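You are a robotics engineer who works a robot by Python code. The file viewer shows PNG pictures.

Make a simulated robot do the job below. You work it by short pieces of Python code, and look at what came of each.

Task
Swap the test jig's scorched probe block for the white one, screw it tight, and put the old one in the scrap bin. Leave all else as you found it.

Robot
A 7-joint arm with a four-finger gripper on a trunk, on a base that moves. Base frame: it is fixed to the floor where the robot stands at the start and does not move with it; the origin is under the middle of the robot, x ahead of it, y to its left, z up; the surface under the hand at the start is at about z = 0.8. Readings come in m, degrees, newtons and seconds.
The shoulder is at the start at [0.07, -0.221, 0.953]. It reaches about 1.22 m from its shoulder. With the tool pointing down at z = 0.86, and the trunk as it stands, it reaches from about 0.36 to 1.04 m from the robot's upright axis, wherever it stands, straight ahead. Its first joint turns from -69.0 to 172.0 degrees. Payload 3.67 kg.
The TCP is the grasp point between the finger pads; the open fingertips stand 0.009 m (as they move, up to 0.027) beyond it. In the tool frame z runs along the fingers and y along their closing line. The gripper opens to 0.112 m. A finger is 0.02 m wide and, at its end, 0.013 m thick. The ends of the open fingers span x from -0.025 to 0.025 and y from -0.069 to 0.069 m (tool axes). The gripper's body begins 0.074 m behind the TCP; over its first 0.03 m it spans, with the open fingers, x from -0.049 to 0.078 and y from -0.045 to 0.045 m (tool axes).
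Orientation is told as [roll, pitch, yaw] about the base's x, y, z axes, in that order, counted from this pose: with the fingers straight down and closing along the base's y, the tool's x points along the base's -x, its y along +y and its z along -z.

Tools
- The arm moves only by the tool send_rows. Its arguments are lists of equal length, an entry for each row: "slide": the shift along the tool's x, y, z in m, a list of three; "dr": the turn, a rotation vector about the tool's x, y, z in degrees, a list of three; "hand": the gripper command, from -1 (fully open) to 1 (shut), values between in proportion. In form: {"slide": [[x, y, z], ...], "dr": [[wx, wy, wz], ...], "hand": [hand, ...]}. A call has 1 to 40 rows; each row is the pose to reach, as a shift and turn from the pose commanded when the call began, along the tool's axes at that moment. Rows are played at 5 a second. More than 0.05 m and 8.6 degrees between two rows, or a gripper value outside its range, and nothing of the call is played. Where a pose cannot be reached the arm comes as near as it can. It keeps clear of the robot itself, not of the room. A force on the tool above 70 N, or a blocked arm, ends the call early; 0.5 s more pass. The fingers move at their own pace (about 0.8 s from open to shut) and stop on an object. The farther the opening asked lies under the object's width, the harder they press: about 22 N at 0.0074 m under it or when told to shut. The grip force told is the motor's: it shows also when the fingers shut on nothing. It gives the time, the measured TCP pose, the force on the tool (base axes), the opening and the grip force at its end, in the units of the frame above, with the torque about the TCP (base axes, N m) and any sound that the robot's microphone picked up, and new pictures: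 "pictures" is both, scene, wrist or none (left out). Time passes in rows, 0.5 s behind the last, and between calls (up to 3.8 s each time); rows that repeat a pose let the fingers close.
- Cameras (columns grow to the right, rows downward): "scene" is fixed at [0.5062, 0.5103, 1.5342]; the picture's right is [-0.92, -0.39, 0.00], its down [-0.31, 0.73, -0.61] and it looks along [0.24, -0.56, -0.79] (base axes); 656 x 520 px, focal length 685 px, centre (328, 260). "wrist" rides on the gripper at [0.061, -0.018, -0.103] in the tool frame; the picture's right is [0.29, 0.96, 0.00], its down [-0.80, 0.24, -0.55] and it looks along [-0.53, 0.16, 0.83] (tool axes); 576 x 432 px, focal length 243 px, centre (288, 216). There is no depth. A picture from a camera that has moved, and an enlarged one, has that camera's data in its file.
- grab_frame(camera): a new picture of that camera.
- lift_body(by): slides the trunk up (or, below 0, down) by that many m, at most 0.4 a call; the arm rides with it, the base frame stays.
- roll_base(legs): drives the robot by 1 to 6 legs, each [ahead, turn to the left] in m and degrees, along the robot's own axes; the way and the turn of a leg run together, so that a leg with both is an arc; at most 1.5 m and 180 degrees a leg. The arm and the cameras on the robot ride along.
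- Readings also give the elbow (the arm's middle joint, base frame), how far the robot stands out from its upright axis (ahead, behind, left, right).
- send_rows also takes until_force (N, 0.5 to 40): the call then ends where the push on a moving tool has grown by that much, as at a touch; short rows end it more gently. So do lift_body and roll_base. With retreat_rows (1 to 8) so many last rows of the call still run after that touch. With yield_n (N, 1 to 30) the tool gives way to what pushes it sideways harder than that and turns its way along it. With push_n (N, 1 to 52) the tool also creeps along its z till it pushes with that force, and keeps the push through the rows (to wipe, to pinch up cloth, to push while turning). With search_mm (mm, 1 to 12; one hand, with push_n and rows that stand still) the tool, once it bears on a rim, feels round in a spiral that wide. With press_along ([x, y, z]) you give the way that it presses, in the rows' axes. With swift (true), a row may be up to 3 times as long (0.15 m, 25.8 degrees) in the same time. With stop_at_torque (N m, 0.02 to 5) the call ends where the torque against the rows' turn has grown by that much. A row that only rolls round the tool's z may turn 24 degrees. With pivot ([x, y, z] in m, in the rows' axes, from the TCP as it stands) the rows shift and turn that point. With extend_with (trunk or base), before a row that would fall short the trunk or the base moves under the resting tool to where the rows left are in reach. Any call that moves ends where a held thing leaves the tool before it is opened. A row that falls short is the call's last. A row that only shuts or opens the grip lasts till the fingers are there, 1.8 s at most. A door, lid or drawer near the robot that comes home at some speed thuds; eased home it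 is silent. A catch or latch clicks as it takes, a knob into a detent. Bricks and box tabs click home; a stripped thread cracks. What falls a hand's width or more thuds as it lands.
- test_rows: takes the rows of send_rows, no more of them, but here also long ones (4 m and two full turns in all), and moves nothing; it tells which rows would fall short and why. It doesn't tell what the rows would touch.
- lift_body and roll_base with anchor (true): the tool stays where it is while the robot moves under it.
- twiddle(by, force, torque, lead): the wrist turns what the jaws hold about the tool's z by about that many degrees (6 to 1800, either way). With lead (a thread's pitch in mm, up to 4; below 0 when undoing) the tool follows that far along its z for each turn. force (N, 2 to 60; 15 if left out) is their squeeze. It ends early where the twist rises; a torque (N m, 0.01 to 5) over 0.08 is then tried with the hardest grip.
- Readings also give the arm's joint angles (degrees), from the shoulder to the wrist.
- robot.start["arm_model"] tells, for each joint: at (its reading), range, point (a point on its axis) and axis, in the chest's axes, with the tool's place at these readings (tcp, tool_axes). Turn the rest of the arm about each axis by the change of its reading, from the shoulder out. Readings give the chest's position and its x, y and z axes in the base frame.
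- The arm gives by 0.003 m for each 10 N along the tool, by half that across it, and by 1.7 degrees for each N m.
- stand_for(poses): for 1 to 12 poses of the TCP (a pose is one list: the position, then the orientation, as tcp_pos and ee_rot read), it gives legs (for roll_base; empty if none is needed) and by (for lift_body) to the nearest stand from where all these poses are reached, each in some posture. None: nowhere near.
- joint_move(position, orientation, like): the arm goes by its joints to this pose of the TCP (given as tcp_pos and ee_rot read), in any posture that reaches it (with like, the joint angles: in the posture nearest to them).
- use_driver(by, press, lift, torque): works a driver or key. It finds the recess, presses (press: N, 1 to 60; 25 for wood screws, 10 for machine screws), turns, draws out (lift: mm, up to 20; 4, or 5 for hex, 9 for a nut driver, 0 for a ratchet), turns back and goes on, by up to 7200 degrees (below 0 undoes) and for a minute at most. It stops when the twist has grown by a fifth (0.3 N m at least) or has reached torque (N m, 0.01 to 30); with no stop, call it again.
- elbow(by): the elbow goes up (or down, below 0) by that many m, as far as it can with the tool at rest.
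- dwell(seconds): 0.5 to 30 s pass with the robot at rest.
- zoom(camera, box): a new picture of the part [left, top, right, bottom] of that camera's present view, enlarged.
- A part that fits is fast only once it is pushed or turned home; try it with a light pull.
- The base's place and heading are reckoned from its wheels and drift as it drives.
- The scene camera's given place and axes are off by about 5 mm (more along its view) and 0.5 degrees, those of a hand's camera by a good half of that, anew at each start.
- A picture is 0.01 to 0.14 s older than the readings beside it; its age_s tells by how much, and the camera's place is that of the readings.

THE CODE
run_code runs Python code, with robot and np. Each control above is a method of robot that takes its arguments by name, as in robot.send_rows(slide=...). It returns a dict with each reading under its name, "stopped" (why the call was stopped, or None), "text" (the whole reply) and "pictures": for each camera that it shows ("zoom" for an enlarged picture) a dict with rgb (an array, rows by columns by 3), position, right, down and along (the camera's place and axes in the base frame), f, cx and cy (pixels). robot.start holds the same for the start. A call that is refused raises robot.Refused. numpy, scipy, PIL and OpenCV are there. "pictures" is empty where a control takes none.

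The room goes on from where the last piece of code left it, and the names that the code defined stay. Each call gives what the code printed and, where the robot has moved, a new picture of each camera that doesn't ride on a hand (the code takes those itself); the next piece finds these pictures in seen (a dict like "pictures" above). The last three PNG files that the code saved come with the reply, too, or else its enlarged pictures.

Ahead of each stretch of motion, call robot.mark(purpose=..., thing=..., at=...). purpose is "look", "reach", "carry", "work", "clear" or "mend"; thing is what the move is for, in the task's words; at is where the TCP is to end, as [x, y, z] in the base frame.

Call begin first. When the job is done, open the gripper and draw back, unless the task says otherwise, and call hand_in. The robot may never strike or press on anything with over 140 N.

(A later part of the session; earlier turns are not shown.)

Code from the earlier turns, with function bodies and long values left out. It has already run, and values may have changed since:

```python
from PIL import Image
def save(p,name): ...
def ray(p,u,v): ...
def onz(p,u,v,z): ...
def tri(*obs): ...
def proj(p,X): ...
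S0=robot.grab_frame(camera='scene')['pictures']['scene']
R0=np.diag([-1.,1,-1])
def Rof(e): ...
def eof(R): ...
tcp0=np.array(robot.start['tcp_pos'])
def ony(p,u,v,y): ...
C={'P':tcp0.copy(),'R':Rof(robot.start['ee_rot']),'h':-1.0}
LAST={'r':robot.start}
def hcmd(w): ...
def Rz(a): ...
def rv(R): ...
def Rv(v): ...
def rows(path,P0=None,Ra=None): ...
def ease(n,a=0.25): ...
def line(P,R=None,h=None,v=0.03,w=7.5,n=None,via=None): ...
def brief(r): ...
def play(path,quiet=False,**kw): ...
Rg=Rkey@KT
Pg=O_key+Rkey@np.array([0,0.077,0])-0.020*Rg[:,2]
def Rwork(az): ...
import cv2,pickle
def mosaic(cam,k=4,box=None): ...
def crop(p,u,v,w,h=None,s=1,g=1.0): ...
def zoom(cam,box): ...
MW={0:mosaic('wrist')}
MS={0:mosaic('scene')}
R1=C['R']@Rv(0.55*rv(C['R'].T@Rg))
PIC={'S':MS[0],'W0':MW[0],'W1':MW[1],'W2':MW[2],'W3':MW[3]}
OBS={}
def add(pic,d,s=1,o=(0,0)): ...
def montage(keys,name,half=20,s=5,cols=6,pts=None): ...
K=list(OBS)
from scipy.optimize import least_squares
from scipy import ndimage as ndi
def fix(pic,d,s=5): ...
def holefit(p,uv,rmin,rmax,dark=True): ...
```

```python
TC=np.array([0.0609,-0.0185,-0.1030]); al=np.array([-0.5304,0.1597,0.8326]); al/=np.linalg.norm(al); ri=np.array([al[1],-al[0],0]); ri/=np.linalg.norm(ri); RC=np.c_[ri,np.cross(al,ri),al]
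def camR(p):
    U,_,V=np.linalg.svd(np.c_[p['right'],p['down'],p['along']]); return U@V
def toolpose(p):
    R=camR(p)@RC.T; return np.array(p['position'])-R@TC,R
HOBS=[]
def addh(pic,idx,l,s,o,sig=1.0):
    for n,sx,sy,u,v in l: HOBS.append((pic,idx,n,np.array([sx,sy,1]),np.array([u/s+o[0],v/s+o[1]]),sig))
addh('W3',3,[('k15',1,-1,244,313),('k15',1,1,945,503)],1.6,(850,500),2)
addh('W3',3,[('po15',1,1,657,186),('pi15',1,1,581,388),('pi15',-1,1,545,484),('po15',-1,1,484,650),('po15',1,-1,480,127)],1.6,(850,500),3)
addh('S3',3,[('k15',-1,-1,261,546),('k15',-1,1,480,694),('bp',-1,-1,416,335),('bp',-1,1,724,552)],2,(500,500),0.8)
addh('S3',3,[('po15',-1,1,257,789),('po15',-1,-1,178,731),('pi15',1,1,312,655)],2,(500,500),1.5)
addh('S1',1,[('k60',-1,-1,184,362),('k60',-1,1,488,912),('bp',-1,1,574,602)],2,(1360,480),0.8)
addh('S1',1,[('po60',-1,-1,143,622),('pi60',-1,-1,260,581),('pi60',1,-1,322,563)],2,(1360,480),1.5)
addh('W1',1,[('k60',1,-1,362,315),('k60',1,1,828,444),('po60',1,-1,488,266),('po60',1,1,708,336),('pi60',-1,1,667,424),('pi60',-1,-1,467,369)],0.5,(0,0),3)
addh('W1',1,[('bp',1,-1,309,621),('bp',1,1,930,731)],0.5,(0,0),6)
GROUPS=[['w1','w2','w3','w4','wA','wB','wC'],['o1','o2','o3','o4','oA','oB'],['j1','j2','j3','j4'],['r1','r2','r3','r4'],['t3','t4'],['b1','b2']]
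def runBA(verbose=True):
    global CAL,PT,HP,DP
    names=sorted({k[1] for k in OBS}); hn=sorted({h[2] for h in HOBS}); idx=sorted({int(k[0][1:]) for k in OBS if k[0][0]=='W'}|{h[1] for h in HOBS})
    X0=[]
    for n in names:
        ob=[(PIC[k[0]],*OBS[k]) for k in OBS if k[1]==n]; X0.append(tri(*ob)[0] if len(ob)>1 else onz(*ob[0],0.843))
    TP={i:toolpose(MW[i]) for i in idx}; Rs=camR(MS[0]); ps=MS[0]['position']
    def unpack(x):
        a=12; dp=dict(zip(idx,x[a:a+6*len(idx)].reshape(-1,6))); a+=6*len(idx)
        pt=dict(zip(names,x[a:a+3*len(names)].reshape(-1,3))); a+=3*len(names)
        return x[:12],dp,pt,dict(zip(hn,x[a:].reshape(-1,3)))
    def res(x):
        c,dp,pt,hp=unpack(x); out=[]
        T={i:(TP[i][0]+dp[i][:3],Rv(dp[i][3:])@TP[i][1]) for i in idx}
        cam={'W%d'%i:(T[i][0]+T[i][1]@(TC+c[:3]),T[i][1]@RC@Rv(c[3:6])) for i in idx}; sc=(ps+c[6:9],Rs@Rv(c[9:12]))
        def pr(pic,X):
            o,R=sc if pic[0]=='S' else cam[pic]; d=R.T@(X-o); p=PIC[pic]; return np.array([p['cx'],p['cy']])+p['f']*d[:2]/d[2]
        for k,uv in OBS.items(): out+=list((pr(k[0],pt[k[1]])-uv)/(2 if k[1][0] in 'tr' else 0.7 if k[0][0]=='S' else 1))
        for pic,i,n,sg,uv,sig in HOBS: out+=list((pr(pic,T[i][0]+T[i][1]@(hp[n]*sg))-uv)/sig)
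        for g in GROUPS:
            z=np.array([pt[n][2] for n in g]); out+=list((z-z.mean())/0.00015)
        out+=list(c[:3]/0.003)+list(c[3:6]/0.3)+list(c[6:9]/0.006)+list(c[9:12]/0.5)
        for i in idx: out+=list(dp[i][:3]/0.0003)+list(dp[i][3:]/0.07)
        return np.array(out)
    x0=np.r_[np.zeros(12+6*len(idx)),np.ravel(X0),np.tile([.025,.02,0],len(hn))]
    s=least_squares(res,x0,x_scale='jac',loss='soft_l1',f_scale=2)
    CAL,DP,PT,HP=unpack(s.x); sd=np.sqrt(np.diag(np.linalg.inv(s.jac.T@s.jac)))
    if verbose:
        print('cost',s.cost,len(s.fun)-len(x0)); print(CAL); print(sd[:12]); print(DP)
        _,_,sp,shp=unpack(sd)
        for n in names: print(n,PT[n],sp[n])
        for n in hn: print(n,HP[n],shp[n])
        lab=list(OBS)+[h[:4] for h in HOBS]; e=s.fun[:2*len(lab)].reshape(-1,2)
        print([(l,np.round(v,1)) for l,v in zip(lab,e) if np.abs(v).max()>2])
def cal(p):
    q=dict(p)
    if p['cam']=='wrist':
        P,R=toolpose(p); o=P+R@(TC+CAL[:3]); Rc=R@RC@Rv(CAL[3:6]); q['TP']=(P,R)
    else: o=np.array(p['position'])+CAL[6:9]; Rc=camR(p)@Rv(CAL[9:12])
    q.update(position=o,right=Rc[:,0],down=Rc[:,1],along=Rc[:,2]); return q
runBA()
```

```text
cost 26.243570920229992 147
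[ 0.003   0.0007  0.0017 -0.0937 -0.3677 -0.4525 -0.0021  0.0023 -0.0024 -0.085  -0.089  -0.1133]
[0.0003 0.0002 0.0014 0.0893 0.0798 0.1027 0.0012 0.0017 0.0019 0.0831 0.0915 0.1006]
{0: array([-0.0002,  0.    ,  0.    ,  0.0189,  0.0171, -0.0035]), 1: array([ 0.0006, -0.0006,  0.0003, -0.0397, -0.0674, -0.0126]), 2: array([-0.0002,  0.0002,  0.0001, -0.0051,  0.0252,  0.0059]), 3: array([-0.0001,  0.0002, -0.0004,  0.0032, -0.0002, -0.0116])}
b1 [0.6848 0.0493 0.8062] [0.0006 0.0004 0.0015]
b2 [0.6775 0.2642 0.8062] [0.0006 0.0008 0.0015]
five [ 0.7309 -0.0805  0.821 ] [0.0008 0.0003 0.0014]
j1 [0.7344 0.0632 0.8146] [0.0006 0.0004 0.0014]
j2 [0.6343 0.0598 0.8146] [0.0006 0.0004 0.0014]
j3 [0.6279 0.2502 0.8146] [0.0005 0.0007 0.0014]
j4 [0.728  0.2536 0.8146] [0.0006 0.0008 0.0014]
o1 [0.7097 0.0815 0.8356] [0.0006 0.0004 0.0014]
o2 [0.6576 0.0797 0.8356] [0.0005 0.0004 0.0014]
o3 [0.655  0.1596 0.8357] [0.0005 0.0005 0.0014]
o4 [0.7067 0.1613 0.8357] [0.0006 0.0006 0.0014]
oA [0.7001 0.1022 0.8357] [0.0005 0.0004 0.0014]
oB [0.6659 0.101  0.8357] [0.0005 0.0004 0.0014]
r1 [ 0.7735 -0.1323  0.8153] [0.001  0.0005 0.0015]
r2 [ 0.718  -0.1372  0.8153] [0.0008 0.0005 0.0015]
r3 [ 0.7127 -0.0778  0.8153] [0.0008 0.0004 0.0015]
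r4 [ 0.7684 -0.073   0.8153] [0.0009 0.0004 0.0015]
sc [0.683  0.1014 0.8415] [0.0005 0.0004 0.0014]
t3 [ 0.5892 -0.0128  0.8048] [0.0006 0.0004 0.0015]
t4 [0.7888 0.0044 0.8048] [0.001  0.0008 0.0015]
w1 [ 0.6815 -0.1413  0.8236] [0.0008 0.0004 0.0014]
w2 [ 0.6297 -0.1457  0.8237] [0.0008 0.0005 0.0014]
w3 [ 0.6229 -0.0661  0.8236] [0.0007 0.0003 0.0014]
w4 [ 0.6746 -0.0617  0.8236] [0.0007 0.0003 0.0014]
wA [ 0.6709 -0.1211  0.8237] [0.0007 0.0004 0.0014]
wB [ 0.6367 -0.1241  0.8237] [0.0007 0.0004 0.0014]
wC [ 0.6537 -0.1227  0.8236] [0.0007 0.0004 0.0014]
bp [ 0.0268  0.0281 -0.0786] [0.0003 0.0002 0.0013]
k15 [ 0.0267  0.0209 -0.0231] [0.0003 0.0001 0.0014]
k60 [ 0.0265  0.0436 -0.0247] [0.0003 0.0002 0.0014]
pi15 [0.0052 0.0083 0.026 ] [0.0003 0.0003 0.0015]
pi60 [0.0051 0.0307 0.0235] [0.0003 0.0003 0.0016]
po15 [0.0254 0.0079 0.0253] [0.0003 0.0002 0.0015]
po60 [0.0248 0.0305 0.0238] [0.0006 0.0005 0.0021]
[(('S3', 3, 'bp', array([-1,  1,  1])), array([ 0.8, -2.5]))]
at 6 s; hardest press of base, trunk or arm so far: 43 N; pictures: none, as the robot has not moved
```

```python
from scipy.spatial import ConvexHull
def keygeom(Ls,Ll,AF):
    rc=AF/np.sqrt(3); a=np.radians(np.arange(6)*60.)
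    ringL=lambda y:np.c_[rc*np.cos(a),np.full(6,y),rc*np.sin(a)]
    ringS=lambda x:np.c_[np.full(6,x),rc*np.cos(a),rc*np.sin(a)]
    return ringL,ringS
def keysamples(p,O,R,Ls,Ll,AF,parts):
    # returns list of (function of dims -> model point, image normal)
    rl,rs=keygeom(Ls,Ll,AF); out=[]
    for nm,lo,hi,end in parts:
        ring=rl if nm=='L' else rs; L=Ll if nm=='L' else Ls
        A=proj(p,O+ring(lo)@R.T); B=proj(p,O+ring(L)@R.T); d=(B-A).mean(0); d/=np.linalg.norm(d); n=np.array([-d[1],d[0]])
        for sg in (1,-1):
            i=int(np.argmax(sg*(A+B)@n))
            for t in np.linspace(lo,min(hi,L-0.001),14): out.append((nm,i,i,0,t,sg*n))
        if end:
            hv=list(ConvexHull(np.r_[A,B]).vertices)
            for i,j in zip(hv,hv[1:]+hv[:1]):
                if i>=6 and j>=6:
                    e=B[j-6]-B[i-6]
                    if np.linalg.norm(e)<4: continue
                    m=np.array([e[1],-e[0]])/np.linalg.norm(e)
                    for f in (.3,.5,.7): out.append((nm,i-6,j-6,f,None,m))
    return out
def keypt(s,Ls,Ll,AF):
    rl,rs=keygeom(Ls,Ll,AF); nm,i,j,f,t,n=s; r=(rl if nm=='L' else rs)(t if t is not None else (Ll if nm=='L' else Ls)); return r[i]*(1-f)+r[j]*f
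def edge(g,uv,n,rad,sign=1):
    rr=np.arange(-rad,rad+.01,0.25); v=ndi.map_coordinates(g,[uv[1]-.5+rr*n[1],uv[0]-.5+rr*n[0]],order=1,mode='nearest'); d=np.gradient(v)
    d=np.abs(d) if sign==0 else d*sign; d=ndi.gaussian_filter1d(d,2); i=int(np.argmax(d))
    return (uv+rr[i]*n,d[i]*4) if 0<i<len(rr)-1 else (None,0)
def fitkey(views,O,R,dims,free_dims=False,rads=(12,6,3),prior=(0.003,5)):
    G=[ndi.gaussian_filter(np.asarray(p['rgb']).astype(float).max(2),0.7) for p,_ in views]; x=np.r_[np.zeros(6),dims]
    for rad in rads:
        ms=[]
        for (p,parts),g in zip(views,G):
            Oc,Rc=O+x[:3],R@Rv(x[3:6])
            for s in keysamples(p,Oc,Rc,*x[6:],parts):
                uv=proj(p,Oc+Rc@keypt(s,*x[6:]))
                if not(2<uv[0]<g.shape[1]-2 and 2<uv[1]<g.shape[0]-2): continue
                m,st=edge(g,uv,s[5],rad)
                if m is not None and st>3: ms.append((p,s,m))
        def res(x): return np.r_[[(proj(p,O+x[:3]+R@Rv(x[3:6])@keypt(s,*x[6:]))-m)@s[5] for p,s,m in ms],x[:3]/prior[0],x[3:6]/prior[1],(x[6:]-dims)/(0.003 if free_dims else 1e-5)]
        so=least_squares(res,x,x_scale='jac',loss='soft_l1',f_scale=0.6); x=so.x
    print('n',len(ms),'med',np.median(np.abs(so.fun[:len(ms)])),'sd',0.5*np.sqrt(np.diag(np.linalg.inv(so.jac.T@so.jac))))
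    return O+x[:3],R@Rv(x[3:6]),x[6:]
def drawl(q,X,col=(255,0,255),closed=False):
    q['rgb']=np.ascontiguousarray(q['rgb']).copy(); cv2.polylines(q['rgb'],[((proj(q,X)-.5)*16).astype(np.int32)],closed,col,1,cv2.LINE_AA,4)
def drawkey(q,O,R,dims):
    rl,rs=keygeom(*dims)
    for ring,L in((rl,dims[1]),(rs,dims[0])):
        drawl(q,O+ring(L)@R.T,closed=True)
        for i in range(6): drawl(q,O+np.array([ring(.011)[i],ring(L)[i]])@R.T)
def around(p,X,w,s,g=1,h=None):
    u,v=proj(p,X); return crop(p,u,v,w,h or w,s,g)
both=[('L',.014,1,True),('S',.013,1,True)]
O_key,Rkey,KD=fitkey([(cal(MW[3]),[('L',.014,.075,False),('S',.013,1,True)]),(cal(MW[2]),both),(cal(MW[1]),both),(cal(MS[0]),both)],np.array([0.7347,-0.1245,0.8185]),Rz(4.9),np.array([.034,.09,.005]),True)
print(O_key,rv(Rkey),KD)
q=around(cal(MW[3]),O_key+[0,.035,0],500,1.6,0.6,720); drawkey(q,O_key,Rkey,KD); save(q,'a.png')
def ortho(p,X,half,res=600,g=0.5):
    t=(np.arange(res)+.5)/res*2*half-half; xx,yy=np.meshgrid(t,-t); uv=proj(p,np.c_[xx.ravel(),yy.ravel(),0*xx.ravel()]+X).reshape(res,res,2)-.5
    a=cv2.remap(np.asarray(p['rgb']).astype(np.uint8),uv[...,0].astype(np.float32),uv[...,1].astype(np.float32),cv2.INTER_CUBIC); return (255*(a/255.)**g).astype(np.uint8)
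u,v=proj(S0,PT['sc']); Zs=zoom('scene',[u-40,v-32,u+40,v+32])
Image.fromarray(np.vstack([np.hstack([ortho(cal(p),PT['sc'],.006,480) for p in row]) for row in((Zs,MW[0]),(MW[1],MW[2]))])).save('b.png')
P,R=toolpose(MW[3]); print(P,eof(R))
for n in('r3','r4','r1','r2','t3','t4'): print(n,Rkey.T@(PT[n]-O_key))
# tray height from the rest's foot
for p,uv,n in((cal(MS[0]),(900+527,570+314.5),'r3'),(cal(MS[0]),(900+375.5,570+278),'r4'),(cal(MW[3]),OBS[('W3','r2')]+[14,13],'r2')):
    zs=np.arange(.8,.815,.0001); e=[np.linalg.norm(proj(p,[*PT[n][:2],z])-uv) for z in zs]; print(n,zs[np.argmin(e)],min(e))
```

```text
n 215 med 0.3118564565453557 sd [0.0001 0.     0.0002 0.1378 0.4777 0.0667 0.0001 0.0001 0.    ]
[ 0.7346 -0.1257  0.8189] [-0.5428  2.0401  4.76  ] [0.0341 0.0927 0.005 ]
[ 0.6916 -0.0557  0.8884] [-29.912   -0.0455  94.6878]
r3 [-0.0177  0.0496 -0.0038]
r4 [ 0.0381  0.0497 -0.0018]
r1 [ 0.0383 -0.0098 -0.0022]
r2 [-0.0173 -0.0101 -0.0043]
t3 [-0.1349  0.1246 -0.0179]
t4 [ 0.0652  0.1252 -0.0107]
r3 0.8065999999999993 0.039906421505043546
r4 0.8059999999999994 0.19692915887994294
r2 0.8076999999999992 2.043039291145293
at 6 s; hardest press of base, trunk or arm so far: 43 N; pictures: a.png, b.png
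```

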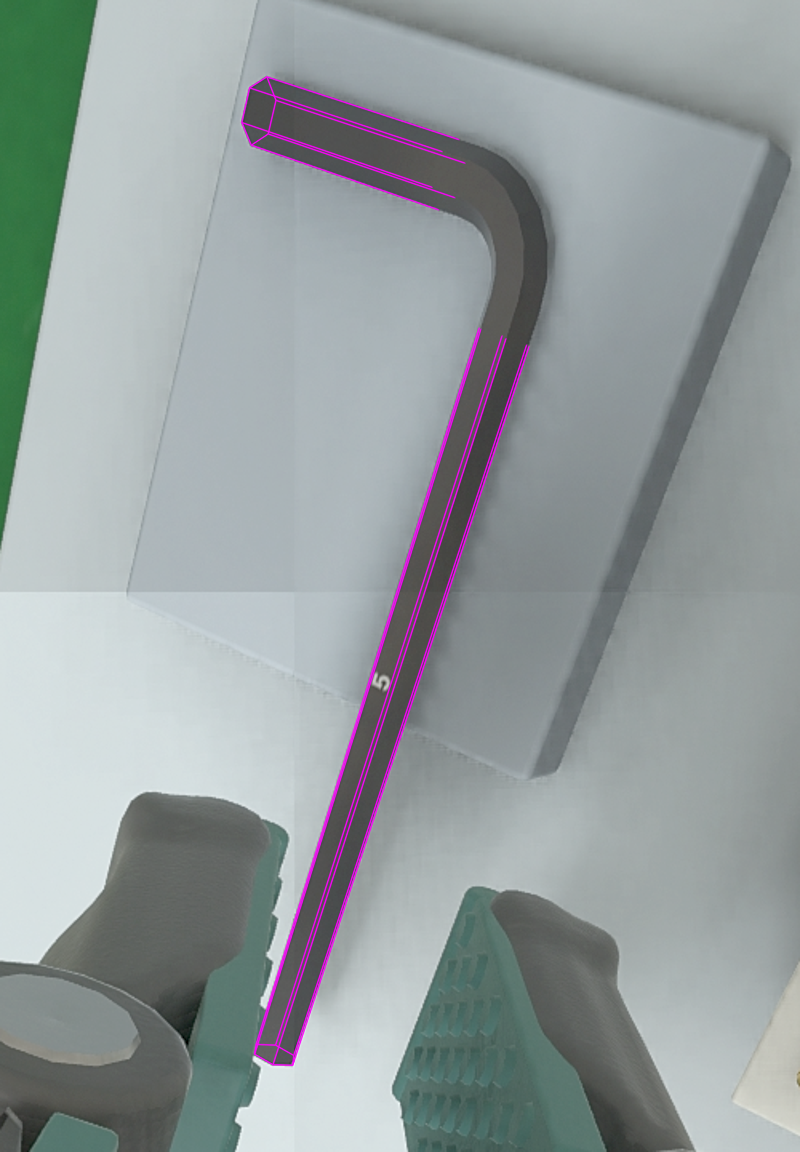

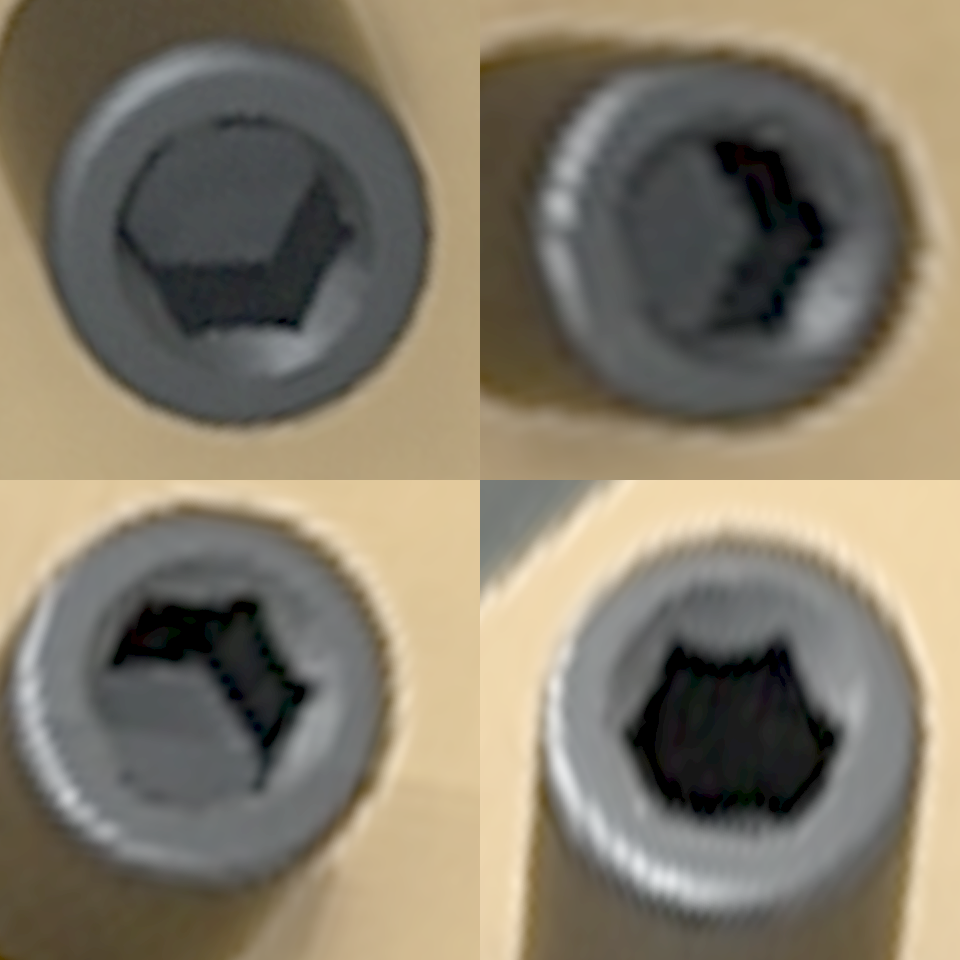

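```python
AM=robot.start['arm_model']; Aat=np.array(AM['at']); Ap=np.array(AM['point']); Aa=np.array(AM['axis']); CH=np.array([-0.0005,-0.0003,0.952])
def fk(q):
    R=np.eye(3);t=np.zeros(3);ax=[];pt=[]
    for i in range(7):
        ax.append(R@Aa[i]);pt.append(R@Ap[i]+t+CH)
        Ri=Rv(Aa[i]/np.linalg.norm(Aa[i])*(q[i]-Aat[i])); t=t+R@(Ap[i]-Ri@Ap[i]); R=R@Ri
    P=R@np.array(AM['tcp'])+t+CH; J=np.array([np.r_[np.cross(a,P-p),a] for a,p in zip(ax,pt)]).T
    return P,R@R0,J,pt[3]
def simik(q,path,Wt_=np.ones(7)):
    q=np.array(q,float);out=[]
    for P,R,h in path:
        for it in range(12):
            p,Rc,J,e=fk(q); err=np.r_[P-p,np.radians(rv(R@Rc.T))]; Jw=J*Wt_
            q+=np.degrees(Wt_*(Jw.T@np.linalg.solve(Jw@Jw.T+1e-6*np.eye(6),err)))*(0.3 if it<8 else 1)
        out.append(np.r_[q,fk(q)[3]])
    return np.array(out)
Csave=dict(C)
C.update(P=tcp0,R=R0); p1=line([0.635,0.02,0.975],R1); C.update(P=p1[-1][0],R=R1); p2=line(Pg-0.055*Rg[:,2],Rg,via=[Pg-0.11*Rg[:,2]]); C.update(Csave)
print(simik(robot.start['joint angles'],p1)[-1].round(2)); print([155.3, 11.0, 43.3, 113.6, -50.1, -54.5, 15.4],[0.308, -0.2955, 1.4111])
print(simik([155.3, 11.0, 43.3, 113.6, -50.1, -54.5, 15.4],p2)[-1].round(2)); print([150.3, 18.0, 34.9, 122.0, -82.2, -36.7, -8.8],[0.3447, -0.3617, 1.3726])
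def intool(p):
    q=cal(p); P,R=toolpose(p); q=dict(q); q.update(position=R.T@(q['position']-P),right=R.T@q['right'],down=R.T@q['down'],along=R.T@q['along']); return q
def onax(p,u,v,ax,val):
    o,d=ray(p,u,v); return o+d*(val-o[ax])/d[ax]
q=crop(intool(MW[3]),1200,800,700,600,1.6)
for uv in[(303,140),(315,105),(330,92),(380,93),(430,102),(806,265),(803,240),(770,220),(720,192)]: print(uv,onax(q,*uv,0,0.022))
```

```text
[161.18   4.08  35.87 113.39 -38.63 -47.72   6.02   0.27  -0.24   1.43]
[155.3, 11.0, 43.3, 113.6, -50.1, -54.5, 15.4] [0.308, -0.2955, 1.4111]
[150.21  18.33  34.9  121.98 -82.46 -36.62  -8.78   0.34  -0.37   1.37]
[150.3, 18.0, 34.9, 122.0, -82.2, -36.7, -8.8] [0.3447, -0.3617, 1.3726]
(303, 140) [ 0.022  -0.0212  0.02  ]
(315, 105) [ 0.022  -0.0212  0.0292]
(330, 92) [ 0.022  -0.0203  0.0338]
(380, 93) [ 0.022  -0.0161  0.0378]
(430, 102) [ 0.022  -0.0115  0.0396]
(806, 265) [0.022  0.0229 0.0262]
(803, 240) [0.022  0.0238 0.0327]
(770, 220) [0.022  0.021  0.0355]
(720, 192) [0.022  0.0166 0.0393]
at 6 s; hardest press of base, trunk or arm so far: 43 N; pictures: none, as the robot has not moved
```

```python
def KTt(t):
    c,s=np.cos(np.radians(t)),np.sin(np.radians(t)); return np.array([[0,-c,s],[-1,0,0],[0,-s,-c]])
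O_key=np.array([0.7346,-0.1257,0.8184]); Rkey=Rz(4.78); KD=np.array([0.034,0.0926,0.005])
Rg=Rkey@KTt(28); Pg=O_key+Rkey@np.array([0,0.0775,0])-(0.0254-0.005)*Rg[:,2]
def check(path):
    s=simik(LAST['r']['joint angles'],path); print('pred q',s[-1,:7].round(0),'qmin',s[:,:7].min(0).round(0),'qmax',s[:,:7].max(0).round(0),'elbow y min',s[:,8].min().round(3),'rows',len(path)); assert s[:,8].min()>-0.31; return s
def now():
    p=robot.grab_frame(camera='wrist')['pictures']['wrist']; return toolpose(p)
path=line(Pg-0.012*Rg[:,2],Rg,hcmd(0.008),v=0.015); check(path)
robot.mark(purpose='reach',thing='hex key',at=Pg.tolist())
r=play(path); print(r['elbow'],r['stands out'],C['P'],eof(C['R']))
MW[4]=mosaic('wrist',box=[216,0,504,324]); P,R=toolpose(MW[4]); print(P,eof(R))
print('key in tool',R.T@(O_key+Rkey@[0,.07,0]-P))
q=crop(cal(MW[4]),450,400,900,800,1.3,0.7); drawkey(q,O_key,Rkey,KD); save(q,'a.png')
Z4=zoom('scene',[300,175,400,255]); save(Z4,'b.png')
```

```text
pred q [154.   1.  20. 119. -62. -17. -22.] qmin [154.   1.  20. 119. -62. -18. -22.] qmax [158.   2.  21. 122. -61. -17. -22.] elbow y min -0.227 rows 5
t 7.4 stop None P [ 0.7119 -0.0495  0.8457] rot [-28.3, 0.1, 94.8] F [0.2, -0.3, 0.5] T [-0.04, 0.01, -0.02] open 0.0087 0.0 q [154.1, -0.5, 20.0, 119.4, -61.4, -15.7, -21.4] []
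[0.3298, -0.2053, 1.4033] [0.741, 0.28, 0.3, 0.3] [ 0.713  -0.0497  0.847 ] [-28.     0.    94.78]
[ 0.7132 -0.0501  0.8461] [-28.3639   0.1428  94.6543]
key in tool [ 0.007  -0.      0.0315]
at 7 s; hardest press of base, trunk or arm so far: 43 N; pictures: scene, a.png, b.png
```

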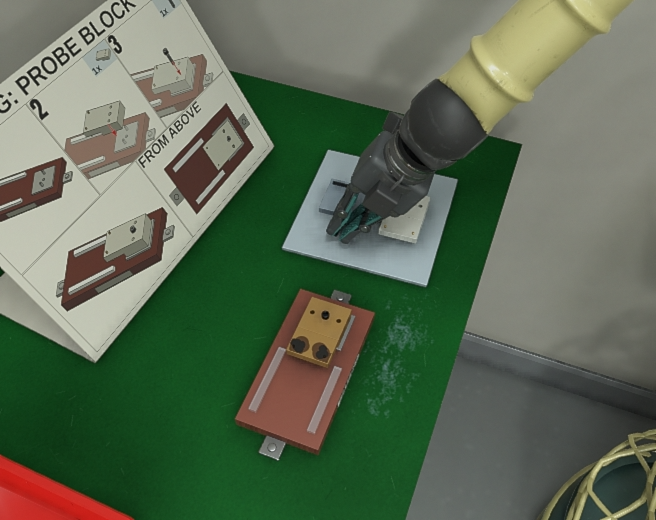

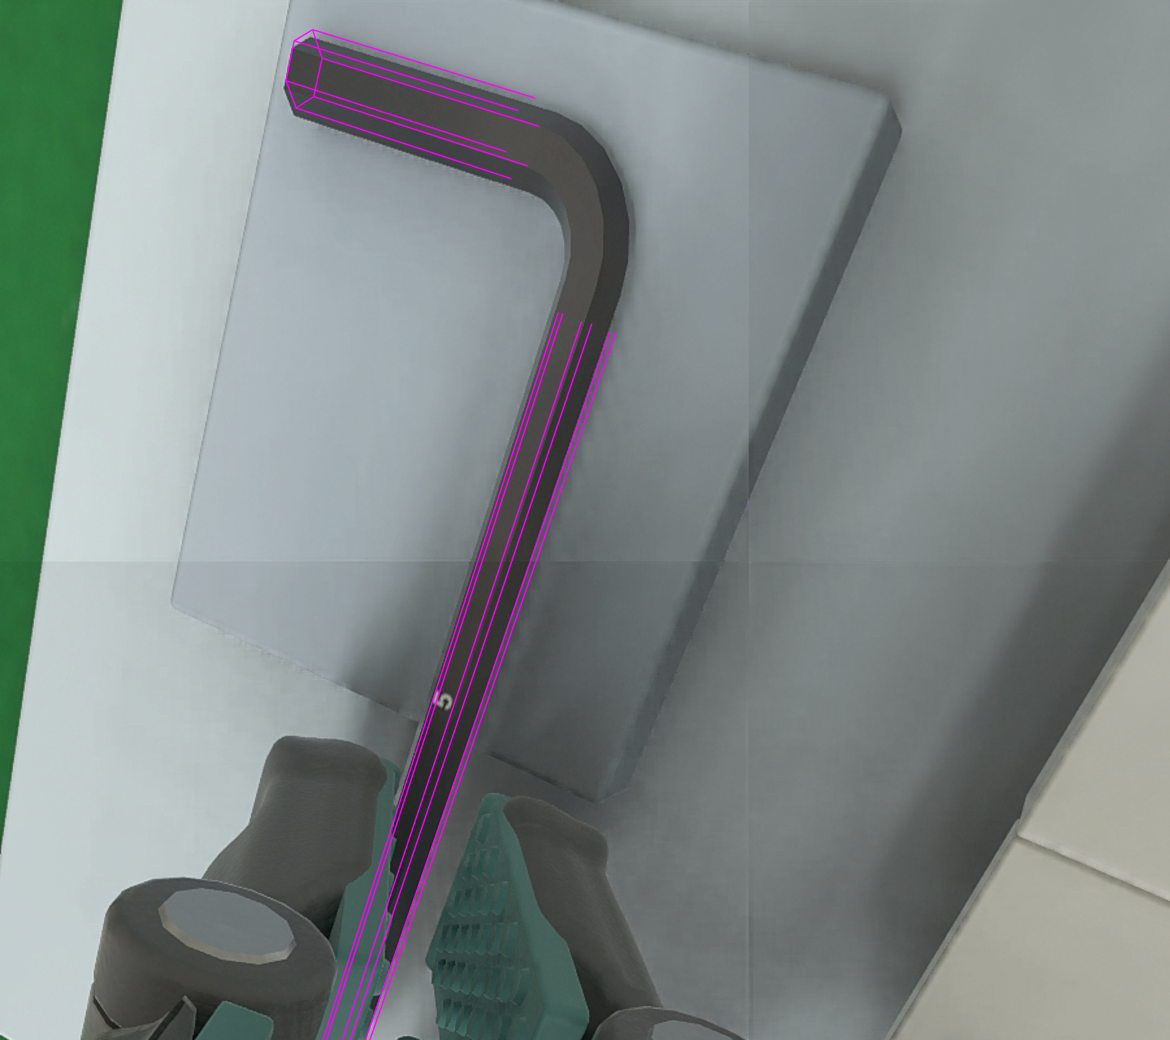

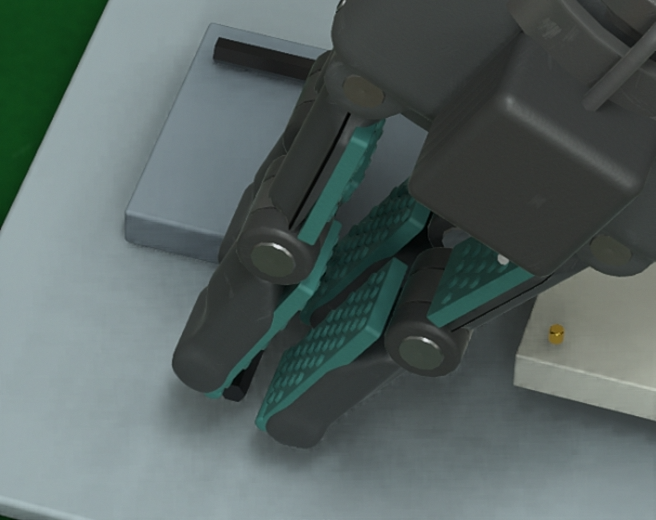

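```python
def steps(d,n,h=None):
    return [(C['P']+np.array(d)*(i+1)/n,C['R'],C['h'] if h is None else h) for i in range(n)]
r=play(steps(Rg@np.array([0,-0.0002,0.015]),12),until_force=2.5); print(r['text'])
P,R=now(); print(P,eof(R),'key in tool',R.T@(O_key+Rkey@[0,.07,0]-P))
save(zoom('scene',[300,175,400,255]),'b.png'); save(zoom('wrist',[190,0,430,180]),'a.png')
```

```text
t 10.3 stop stopped in row 12: the force on the tool changed by as much as was asked; the commanded pose now lies on the row's line, as far along as the tool got P [ 0.7184 -0.0498  0.8361] rot [-28.3, 0.1, 94.8] F [0.5, 0.4, 1.2] T [0.01, 0.01, -0.01] open 0.0083 0.0 q [153.1, -1.7, 19.0, 118.8, -61.9, -14.2, -20.7] []
time_s: 10.3
tcp_pos: [0.7184, -0.0498, 0.8361]
ee_rot: [-28.3, 0.1, 94.8]
ft_force: [0.5, 0.4, 1.2]
wrist_torque: [0.01, 0.01, -0.01]
opening: 0.0083
grip_force: 0.0
joint angles: [153.1, -1.7, 19.0, 118.8, -61.9, -14.2, -20.7]
elbow: [0.3384, -0.1963, 1.4012]
joints allow a turn about the tool's z of: [170.0, -160.0]
trunk travel left (down, up): [-0.4, 0.44]
robot x, y, heading: [-0.0032, 0.0021, -0.1]
stands out: [0.747, 0.28, 0.3, 0.3]
chest position: [-0.0002, 0.0002, 0.9515]
chest axes: [[1.0, 0.0, -0.0001], [0.0, 1.0, 0.0002], [0.0001, -0.0002, 1.0]]
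hardest press of base, trunk or arm so far: 43 N
stopped in row 12: the force on the tool changed by as much as was asked; the commanded pose now lies on the row's line, as far along as the tool got
[ 0.7181 -0.0507  0.8354] [-28.3778  -0.0154  94.7414] key in tool [ 0.0061 -0.0009  0.0198]
at 10 s; hardest press of base, trunk or arm so far: 43 N; pictures: scene, b.png, a.png
```

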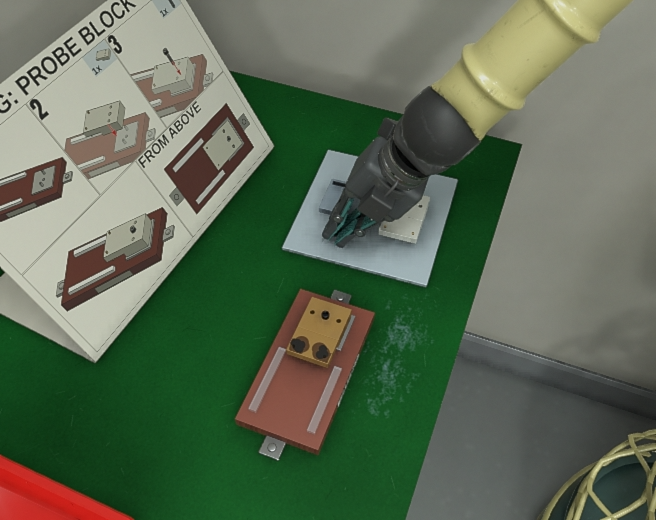

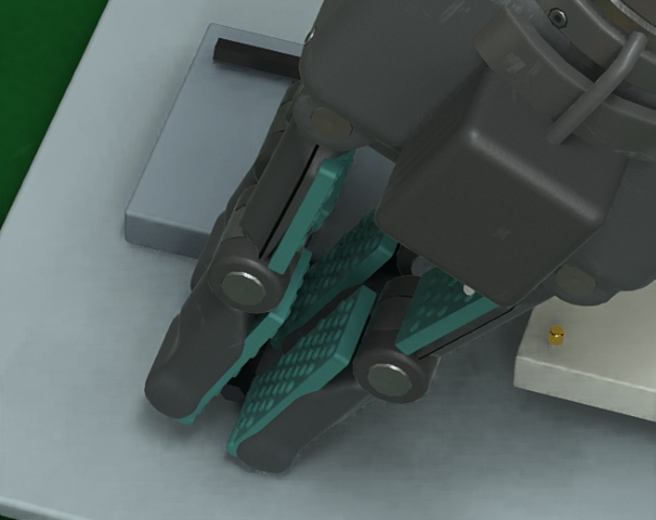

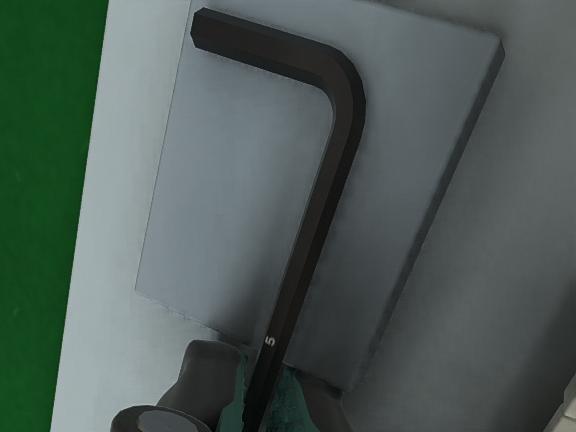

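```python
def play(path,quiet=False,**kw):
    r=robot.send_rows(**rows(path),**kw); LAST['r']=r
    if r['stopped']:
        full=[(C['P'],C['R'],C['h'])]+list(path); Pm=np.array(r['tcp_pos']); Rm=Rof(r['ee_rot']); best=None
        for a,b in zip(full,full[1:]):
            d=rv(a[1].T@b[1])
            for s in np.linspace(0,1,21):
                p=a[0]*(1-s)+b[0]*s; R=a[1]@Rv(d*s); e=(np.linalg.norm(p-Pm)/.0005)**2+(np.linalg.norm(rv(R.T@Rm))/.2)**2
                if best is None or e<best[0]: best=(e,p,R,b[2])
        C.update(P=best[1],R=best[2],h=best[3])
    else: C.update(P=path[-1][0].copy(),R=path[-1][1].copy(),h=path[-1][2])
    if not quiet: brief(r)
    if 'leant' in r['text'] or r['stands out'][3]>0.38: print('!!!',r['text'])
    return r
C['R']=Rg.copy(); C['P']=Pg+Rg@np.array([0,-0.0002,-0.0005])
r=play(steps(Rg@np.array([0,-0.0003,0.0009]),1,1.0)*3)
Pgrip=C['P'].copy()
MW[5]=mosaic('wrist',box=[216,0,504,216]); 
KO=np.array([0.0765,0,0.0195]); KR=KTt(28.5).T
def keyinhand(p,O,R,name='a.png',extra=[]):
    q=intool(p); O,R,_=fitkey([(q,[('L',.014,.047,False),('S',.013,1,True)])]+extra,O,R,KD,prior=(0.0007,2))
    print('O',O,'rot vs 30',rv(KTt(30)@R),'tip',O+R[:,0]*KD[0],'grip pts',O+R[:,1]*.053,O+R[:,1]*.092)
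    c=around(q,O+R@[.012,.018,0],620,1.5,0.7); drawkey(c,O,R,KD); save(c,name); return O,R
KO,KR=keyinhand(MW[5],KO,KR)
```

```text
t 11.4 stop None P [ 0.7185 -0.0483  0.8337] rot [-28.4, 0.2, 94.8] F [-0.7, 0.1, 2.8] T [-0.02, 0.0, -0.06] open 0.0051 20.3 q [153.0, -1.8, 19.0, 118.7, -61.9, -14.2, -20.7] ['mean force: [-0.45, 0.27, 2.67]']
n 58 med 0.30413863545976605 sd [0.0001 0.0001 0.0006 0.2989 0.4678 0.0754 0.     0.     0.    ]
O [ 0.0763 -0.0001  0.0173] rot vs 30 [-2.6347  1.986  -0.5383] tip [ 0.0767 -0.0289  0.0353] grip pts [0.0234 0.0007 0.0196] [-0.0156  0.0014  0.0213]
at 11 s; hardest press of base, trunk or arm so far: 43 N; pictures: scene, a.png
```

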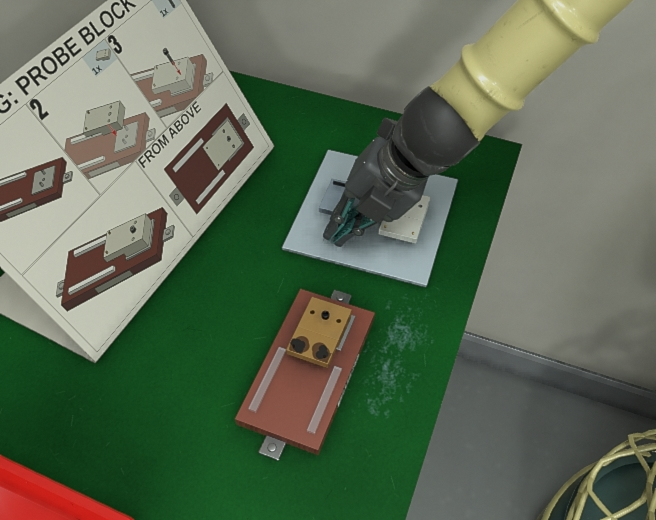

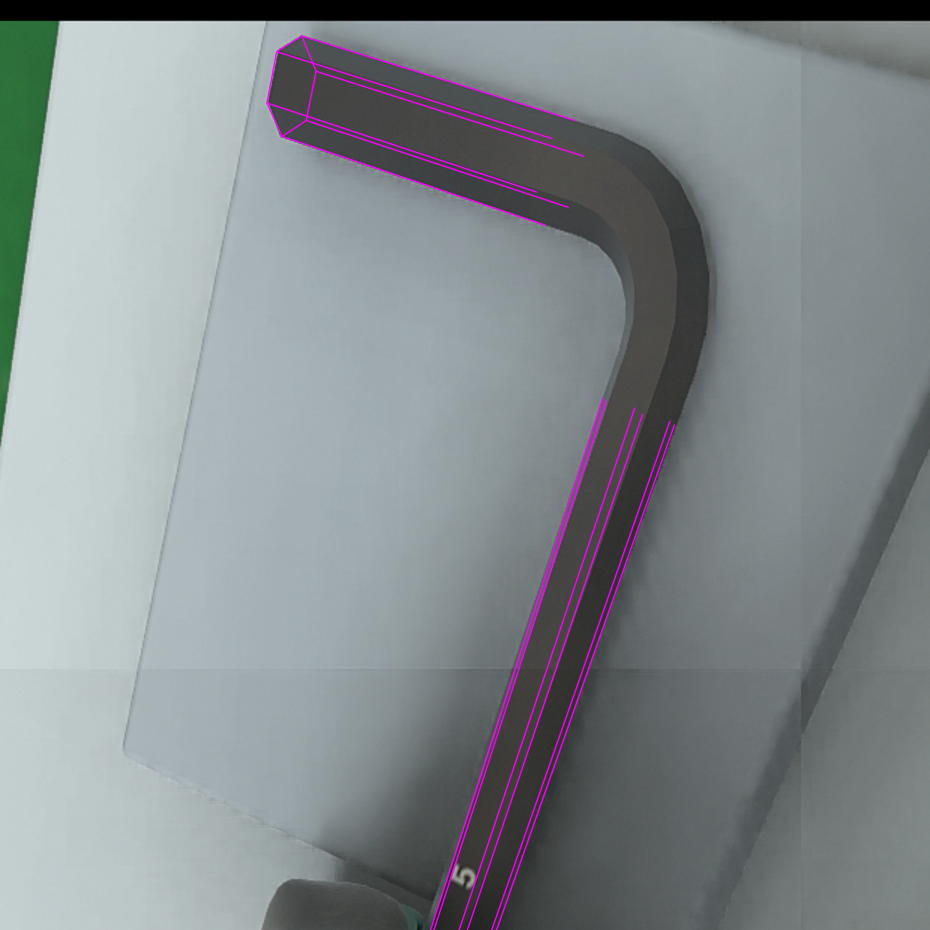

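```python
KO=np.array([0.0765,0,0.019]); KR=KTt(30).T
def Kwork(az):
    e=np.array([np.cos(np.radians(az)),np.sin(np.radians(az)),0]); s=np.array([0,0,-1.]); return np.c_[s,e,np.cross(s,e)]
def keypose(tip,az):
    R=Kwork(az)@KR.T; return np.array(tip)-R@(KO+KR[:,0]*KD[0]),R
SC=PT['sc'].copy()
def curve(ctrl,R1,h1=None,rs=(0,1),hs=(0,1),v=0.035,w=7.8):
    ctrl=[C['P']]+[np.array(c,float) for c in ctrl]; h1=C['h'] if h1 is None else h1; d=rv(C['R'].T@R1) if np.shape(R1)==(3,3) else np.array(R1,float)
    def bez(s):
        c=list(ctrl)
        while len(c)>1: c=[a*(1-s)+b*s for a,b in zip(c,c[1:])]
        return c[0]
    E=np.r_[0,ease(400,0.2)]; T=np.linspace(0,1,401)
    f=lambda t,ab:np.interp((t-ab[0])/(ab[1]-ab[0]),T,E)
    for m in range(2,200):
        ts=np.arange(m+1)/m; ps=np.array([bez(f(t,(0,1))) for t in ts]); a=np.array([f(t,rs) for t in ts])
        if np.linalg.norm(np.diff(ps,axis=0),axis=1).max()<=v and np.diff(a).max()*np.linalg.norm(d)<=w: break
    return [(p,C['R']@Rv(d*s),C['h']+(h1-C['h'])*f(t,hs)) for p,s,t in list(zip(ps,a,ts))[1:]]
for az in (1,-59):
    P,R=keypose(SC+[0,0,0.02],az)
    path=curve([C['P']+[0,0,.1],P+[0,0,.06],P],R,rs=(0.12,1))
    s=simik(LAST['r']['joint angles'],path+[(*keypose(SC,az+a),1) for a in range(0,61,5)])
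    print(az,len(path)); print(s[::3].round(2))
```

```text
1 23
[[152.69  -0.64  19.64 118.41 -61.58 -15.34 -21.66   0.34  -0.2    1.4 ]
 [153.43   2.94  22.51 117.38 -59.48 -20.29 -24.55   0.33  -0.23   1.4 ]
 [149.75  12.15  30.93 110.91 -46.51 -34.4  -27.9    0.35  -0.31   1.38]
 [144.41  16.8   37.12 103.13 -32.13 -44.11 -24.     0.39  -0.35   1.35]
 [139.11  19.1   41.19  97.47 -19.67 -47.82 -16.5    0.42  -0.37   1.31]
 [133.79  21.46  44.31  95.08  -8.41 -46.12  -8.19   0.44  -0.39   1.27]
 [128.03  25.14  47.42  96.36   2.12 -39.67  -1.29   0.46  -0.42   1.23]
 [123.78  28.59  49.99  98.85   8.71 -33.79   1.66   0.47  -0.45   1.19]
 [120.62  27.53  51.14  96.11   7.78 -38.19  -1.08   0.49  -0.44   1.17]
 [116.76  22.87  53.86  86.92   5.42 -54.39  -5.85   0.52  -0.4    1.15]
 [113.47  17.36  56.14  78.     3.03 -69.77 -10.79   0.54  -0.35   1.13]
 [110.81  11.44  57.95  69.82   0.3  -84.17 -16.12   0.56  -0.29   1.12]]
-59 30
[[152.68  -0.69  19.61 118.42 -61.6  -15.28 -21.61   0.34  -0.2    1.4 ]
 [153.3    1.12  20.95 118.11 -60.8  -17.65 -23.13   0.33  -0.22   1.4 ]
 [154.01   5.81  24.13 116.9  -55.76 -22.25 -23.12   0.33  -0.26   1.4 ]
 [153.97  10.93  26.53 115.66 -45.74 -23.26 -14.86   0.32  -0.3    1.4 ]
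 [154.27  13.78  27.25 115.78 -36.1  -19.96  -3.64   0.32  -0.33   1.4 ]
 [154.79  14.9   26.91 117.33 -26.54 -13.16   8.32   0.31  -0.34   1.4 ]
 [155.02  14.9   26.39 120.03 -16.36  -3.73  19.93   0.31  -0.34   1.4 ]
 [154.2   14.65  26.76 123.3   -5.45   7.45  30.71   0.32  -0.34   1.39]
 [151.61  15.07  28.84 126.49   5.43  19.86  40.96   0.34  -0.34   1.38]
 [148.64  16.    31.39 128.32  12.47  29.04  48.42   0.36  -0.35   1.37]
 [145.89  16.27  31.87 128.77  11.75  32.23  49.34   0.38  -0.35   1.35]
 [140.    24.72  35.27 123.45  -2.04  18.57  44.41   0.4   -0.42   1.3 ]
 [131.2   31.91  43.74 116.37 -12.59   2.13  38.94   0.43  -0.48   1.23]
 [120.39  35.57  55.61 108.11 -17.23 -15.86  30.59   0.46  -0.5    1.16]
 [111.99  34.27  64.87  99.17 -16.76 -33.41  20.54   0.49  -0.49   1.11]]
at 11 s; hardest press of base, trunk or arm so far: 43 N; pictures: none, as the robot has not moved
```

```python
def ik_el(P,R,q0,ey):
    def res(q):
        p,Rc,J,e=fk(q); return np.r_[(p-P)*1000,rv(R@Rc.T)*5,(e[1]-ey)*200,(q-q0)*0.002]
    return least_squares(res,np.array(q0,float)).x
lift=line(C['P']+[0,0.004,0.06],v=0.025); ql=check(lift)[-1,:7]
P,R=keypose(SC+[0,0,0.03],1)
for ey in(-0.15,-0.2,-0.25):
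    qt=ik_el(P,R,ql,ey); print(ey,qt.round(1))
    for s in np.linspace(0,1,6):
        p,Rc,J,e=fk(ql+(qt-ql)*s); print('   ',p,p+Rc@(KO+KR[:,0]*KD[0]),e)
    print(simik(qt,[(*keypose(SC+[0,0,z],1),1) for z in(.02,.01)]+[(*keypose(SC,1+a),1) for a in range(0,61,5)])[2::3].round(2))
```

```text
pred q [155.   6.  25. 117. -58. -25. -28.] qmin [153.   1.  21. 117. -61. -25. -28.] qmax [155.   6.  25. 118. -58. -17. -23.] elbow y min -0.259 rows 4
-0.15 [143.5  -7.5   6.   98.8  75.1 -65.2 -40.2]
    [ 0.7192 -0.0452  0.8963] [ 0.7683 -0.1179  0.8783] [ 0.3171 -0.2586  1.4093]
    [ 0.7014 -0.0665  0.8606] [ 0.7135 -0.1487  0.8272] [ 0.3369 -0.2368  1.3993]
    [ 0.6802 -0.053   0.8405] [ 0.6549 -0.1268  0.7967] [ 0.3557 -0.2149  1.3877]
    [ 0.6765 -0.0106  0.842 ] [ 0.6213 -0.0616  0.7933] [ 0.3734 -0.1932  1.3746]
    [0.7032 0.043  0.8672] [0.6305 0.0239 0.8187] [ 0.3899 -0.1715  1.3602]
    [0.7598 0.0863 0.915 ] [0.683  0.1014 0.8715] [ 0.4051 -0.15    1.3445]
[[ 141.21   -7.39    6.1    99.17   76.02  -64.1   -42.93    0.42   -0.15    1.33]
 [ 136.83   -8.84    6.56   89.97   65.87  -74.34  -41.95    0.45   -0.14    1.3 ]
 [ 132.61  -10.74    7.66   80.91   57.26  -84.52  -42.68    0.47   -0.12    1.27]
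 [ 128.75  -13.12    9.11   72.43   49.47  -94.46  -45.02    0.49   -0.1     1.24]
 [ 125.54  -15.97   10.64   65.08   41.9  -103.83  -49.18    0.5    -0.07    1.21]]
-0.2 [142.6  -1.6  11.5  98.8  69.  -59.1 -38. ]
    [ 0.7192 -0.0452  0.8963] [ 0.7683 -0.1179  0.8783] [ 0.3171 -0.2586  1.4093]
    [ 0.7051 -0.0579  0.865 ] [ 0.7194 -0.1388  0.8294] [ 0.338  -0.2468  1.3982]
    [ 0.6883 -0.0414  0.8468] [ 0.6668 -0.1139  0.7987] [ 0.3581 -0.2351  1.386 ]
    [ 0.6856 -0.0014  0.8482] [ 0.6343 -0.0515  0.7946] [ 0.3774 -0.2234  1.3727]
    [0.7088 0.0475 0.8717] [0.6383 0.0286 0.8197] [ 0.3959 -0.2117  1.3583]
    [0.7598 0.0863 0.915 ] [0.683  0.1014 0.8715] [ 0.4136 -0.2     1.343 ]
[[ 140.27   -1.38   11.69   99.17   69.84  -57.84  -40.73    0.43   -0.2     1.33]
 [ 135.98   -3.69   12.1    89.97   59.8   -69.33  -39.25    0.46   -0.18    1.3 ]
 [ 131.76   -6.22   13.3    80.91   51.43  -80.49  -39.77    0.48   -0.16    1.27]
 [ 127.88   -9.11   14.88   72.43   43.92  -91.24  -41.99    0.5    -0.13    1.24]
 [ 124.64  -12.38   16.54   65.08   36.66 -101.31  -46.02    0.51   -0.1     1.21]]
-0.25 [141.1   4.3  17.2  98.8  62.  -53.1 -34.7]
    [ 0.7192 -0.0452  0.8963] [ 0.7683 -0.1179  0.8783] [ 0.3171 -0.2586  1.4093]
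    [ 0.7085 -0.0492  0.8688] [ 0.725  -0.1287  0.8311] [ 0.3398 -0.2569  1.3964]
    [ 0.6959 -0.0297  0.8525] [ 0.6781 -0.1004  0.8006] [ 0.3617 -0.2551  1.3824]
    [0.6946 0.0081 0.8541] [ 0.647  -0.0405  0.7959] [ 0.3829 -0.2534  1.3674]
    [0.7147 0.0521 0.8759] [0.6465 0.0341 0.8207] [ 0.4033 -0.2517  1.3513]
    [0.7598 0.0863 0.915 ] [0.683  0.1014 0.8715] [ 0.4229 -0.25    1.3342]
[[138.7    4.62  17.5   99.17  62.73 -51.73 -37.45   0.44  -0.25   1.32]
 [134.61   1.43  17.79  89.97  53.15 -64.57 -35.82   0.46  -0.22   1.29]
 [130.46  -1.74  19.06  80.91  45.22 -76.73 -36.36   0.49  -0.19   1.26]
 [126.6   -5.16  20.74  72.43  38.13 -88.3  -38.61   0.5   -0.16   1.23]
 [123.38  -8.86  22.49  65.08  31.27 -99.06 -42.63   0.52  -0.13   1.21]]
at 11 s; hardest press of base, trunk or arm so far: 43 N; pictures: none, as the robot has not moved
```

```python
def simfast(q,path):
    q=np.array(q,float);out=[]
    for P,R,h in path:
        for g in (0.5,1,1):
            p,Rc,J,e=fk(q); err=np.r_[P-p,np.radians(rv(R@Rc.T))]
            q+=np.degrees(J.T@np.linalg.solve(J@J.T+1e-6*np.eye(6),err))*g
        out.append(np.r_[q,e])
    return np.array(out)
P,R=keypose(SC+[0,0,0.02],1)
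rng=np.random.default_rng(0); resu=[]
for k in range(150):
    a=rng.normal(size=3)*[.05,.08,.03]; b=rng.normal(size=3)*[.05,.08,.03]; bump=rng.normal(size=3)*20
    path=curve([C['P']+[0,0,.1],(C['P']+P)/2+[0,0,.1]+a,P+[0,0,.06]+b,P],R,rs=(0.12,1)); n=len(path)
    path=[(p,Rv(bump*np.sin(np.pi*(i+1)/n)**2)@Rr,h) for i,(p,Rr,h) in enumerate(path)]
    s=simfast(LAST['r']['joint angles'],path); resu.append((s[:,8].min(),s[-1,8],a,b,bump))
resu.sort(key=lambda t:-t[0])
for t in resu[:6]: print(t)
P1=np.array([0.745,-0.02,0.96]); Rm=C['R']@Rv(0.15*rv(C['R'].T@R))
lift=curve([C['P']+[0,0,.07],P1],Rm,rs=(0.3,1)); s=simik(LAST['r']['joint angles'],lift); ql=s[-1,:7]; print(s[-1])
P2,R2=keypose(SC+[0,0,0.06],1); qt=ik_el(P2,R2,ql,-0.21); print(qt)
for s in np.linspace(0,1,6):
    p,Rc,J,e=fk(ql+(qt-ql)*s); print('   ',p,p+Rc@(KO+KR[:,0]*KD[0]),e)
```

```text
(np.float64(-0.24569597026370485), np.float64(-0.16042361756135068), array([-0.0152,  0.0007, -0.0059]), array([-0.0378,  0.0425,  0.0222]), array([  7.0875, -47.2116,  20.1599]))
(np.float64(-0.3938064034412486), np.float64(-0.3938064034412486), array([-0.0723,  0.0604, -0.0119]), array([0.0234, 0.0421, 0.0413]), array([-36.2974,  34.772 ,  25.3763]))
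(np.float64(-0.40060832054326945), np.float64(-0.40060832054326945), array([-0.0248, -0.1472,  0.0315]), array([0.0004, 0.1526, 0.0107]), array([ 3.8198, 57.49  , -3.4373]))
(np.float64(-0.40835382625522476), np.float64(-0.40835382625522476), array([ 0.0533, -0.0737,  0.0241]), array([ 0.0426, -0.0534,  0.0049]), array([-16.615 ,  46.9162, -14.0828]))
(np.float64(-0.40925871567376026), np.float64(-0.40925871567376026), array([ 0.068 ,  0.0802, -0.0046]), array([-0.0236, -0.0804, -0.021 ]), array([-29.4629,  24.0879,  31.814 ]))
(np.float64(-0.40959529067906575), np.float64(-0.40959529067906575), array([-0.038 ,  0.0147, -0.0132]), array([ 0.0385,  0.0812, -0.0044]), array([-29.7929,  27.6833,  21.6611]))
[150.3833  14.0369  34.4204 104.9777 -42.023  -42.5522 -31.7419   0.3474  -0.3277   1.3802]
[144.4882  -0.3985  12.5978  98.161   66.6489 -59.037  -34.539 ]
    [ 0.745 -0.02   0.96 ] [ 0.7745 -0.0955  0.9219] [ 0.3474 -0.3277  1.3802]
    [ 0.7166 -0.0111  0.9249] [ 0.7159 -0.084   0.8729] [ 0.3596 -0.3042  1.3772]
    [0.6981 0.0106 0.9085] [ 0.6676 -0.05    0.8501] [ 0.3711 -0.2806  1.3731]
    [0.6974 0.0395 0.9087] [ 0.6423 -0.0004  0.8505] [ 0.3817 -0.2571  1.368 ]
    [0.7184 0.0676 0.9219] [0.6472 0.0541 0.8692] [ 0.3915 -0.2335  1.3618]
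    [0.7598 0.0863 0.945 ] [0.683  0.1014 0.9015] [ 0.4005 -0.21    1.3546]
at 11 s; hardest press of base, trunk or arm so far: 43 N; pictures: none, as the robot has not moved
```

```python
P1=np.array([0.74,-0.01,0.975])
lift=curve([C['P']+[0,0,.08],P1],C['R']); s=simik(LAST['r']['joint angles'],lift); ql=s[-1,:7]; print(s[-1]); assert s[:,8].min()>-0.32
P2,R2=keypose(SC+[0,0,0.065],1); qt=ik_el(P2,R2,ql,-0.21)
tips=np.array([(lambda t:t[0]+t[1]@(KO+KR[:,0]*KD[0]))(fk(ql+(qt-ql)*s)) for s in np.linspace(0,1,9)]); print(tips); assert tips[:,2].min()>0.85
robot.mark(purpose='carry',thing='hex key to the screw',at=keypose(SC,1)[0].tolist())
r=play(lift); print(r['elbow'])
MW[6]=mosaic('wrist'); MS[6]=mosaic('scene',box=[200,0,528,260])
def jmove(P,R,q):
    r=robot.joint_move(position=np.array(P).tolist(),orientation=eof(R).tolist(),like=np.array(q).tolist()); LAST['r']=r; C.update(P=np.array(P),R=R.copy()); brief(r); print(r['elbow'],r['stands out']); return r
assert r['opening']>0.004
r=jmove(P2,R2,qt); print(r['text'])
MW[7]=mosaic('wrist'); MS[7]=mosaic('scene',box=[164,130,492,390])
save(crop(MW[7],1152,864,2304,1728,0.5),'a.png'); save(around(cal(MS[7]),SC+[.03,0,.05],700,1.5),'b.png')
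```

```text
[155.5653   8.7019  32.     109.0722 -51.7635 -36.2457 -34.055    0.3115  -0.2811   1.4099]
[[ 0.7891 -0.0827  0.957 ]
 [ 0.7553 -0.0945  0.9135]
 [ 0.7186 -0.0915  0.88  ]
 [ 0.6845 -0.0746  0.8577]
 [ 0.6579 -0.0463  0.8471]
 [ 0.6427 -0.01    0.8479]
 [ 0.6414  0.0299  0.859 ]
 [ 0.6551  0.0686  0.8791]
 [ 0.683   0.1014  0.9065]]
Traceback (most recent call last):
  File "code25", line 5, in <module>
    tips=np.array([(lambda t:t[0]+t[1]@(KO+KR[:,0]*KD[0]))(fk(ql+(qt-ql)*s)) for s in np.linspace(0,1,9)]); print(tips); assert tips[:,2].min()>0.85
                                                                                                                                ^^^^^^^^^^^^^^^^^^^^
AssertionError
at 11 s; hardest press of base, trunk or arm so far: 43 N; pictures: none, as the robot has not moved
```

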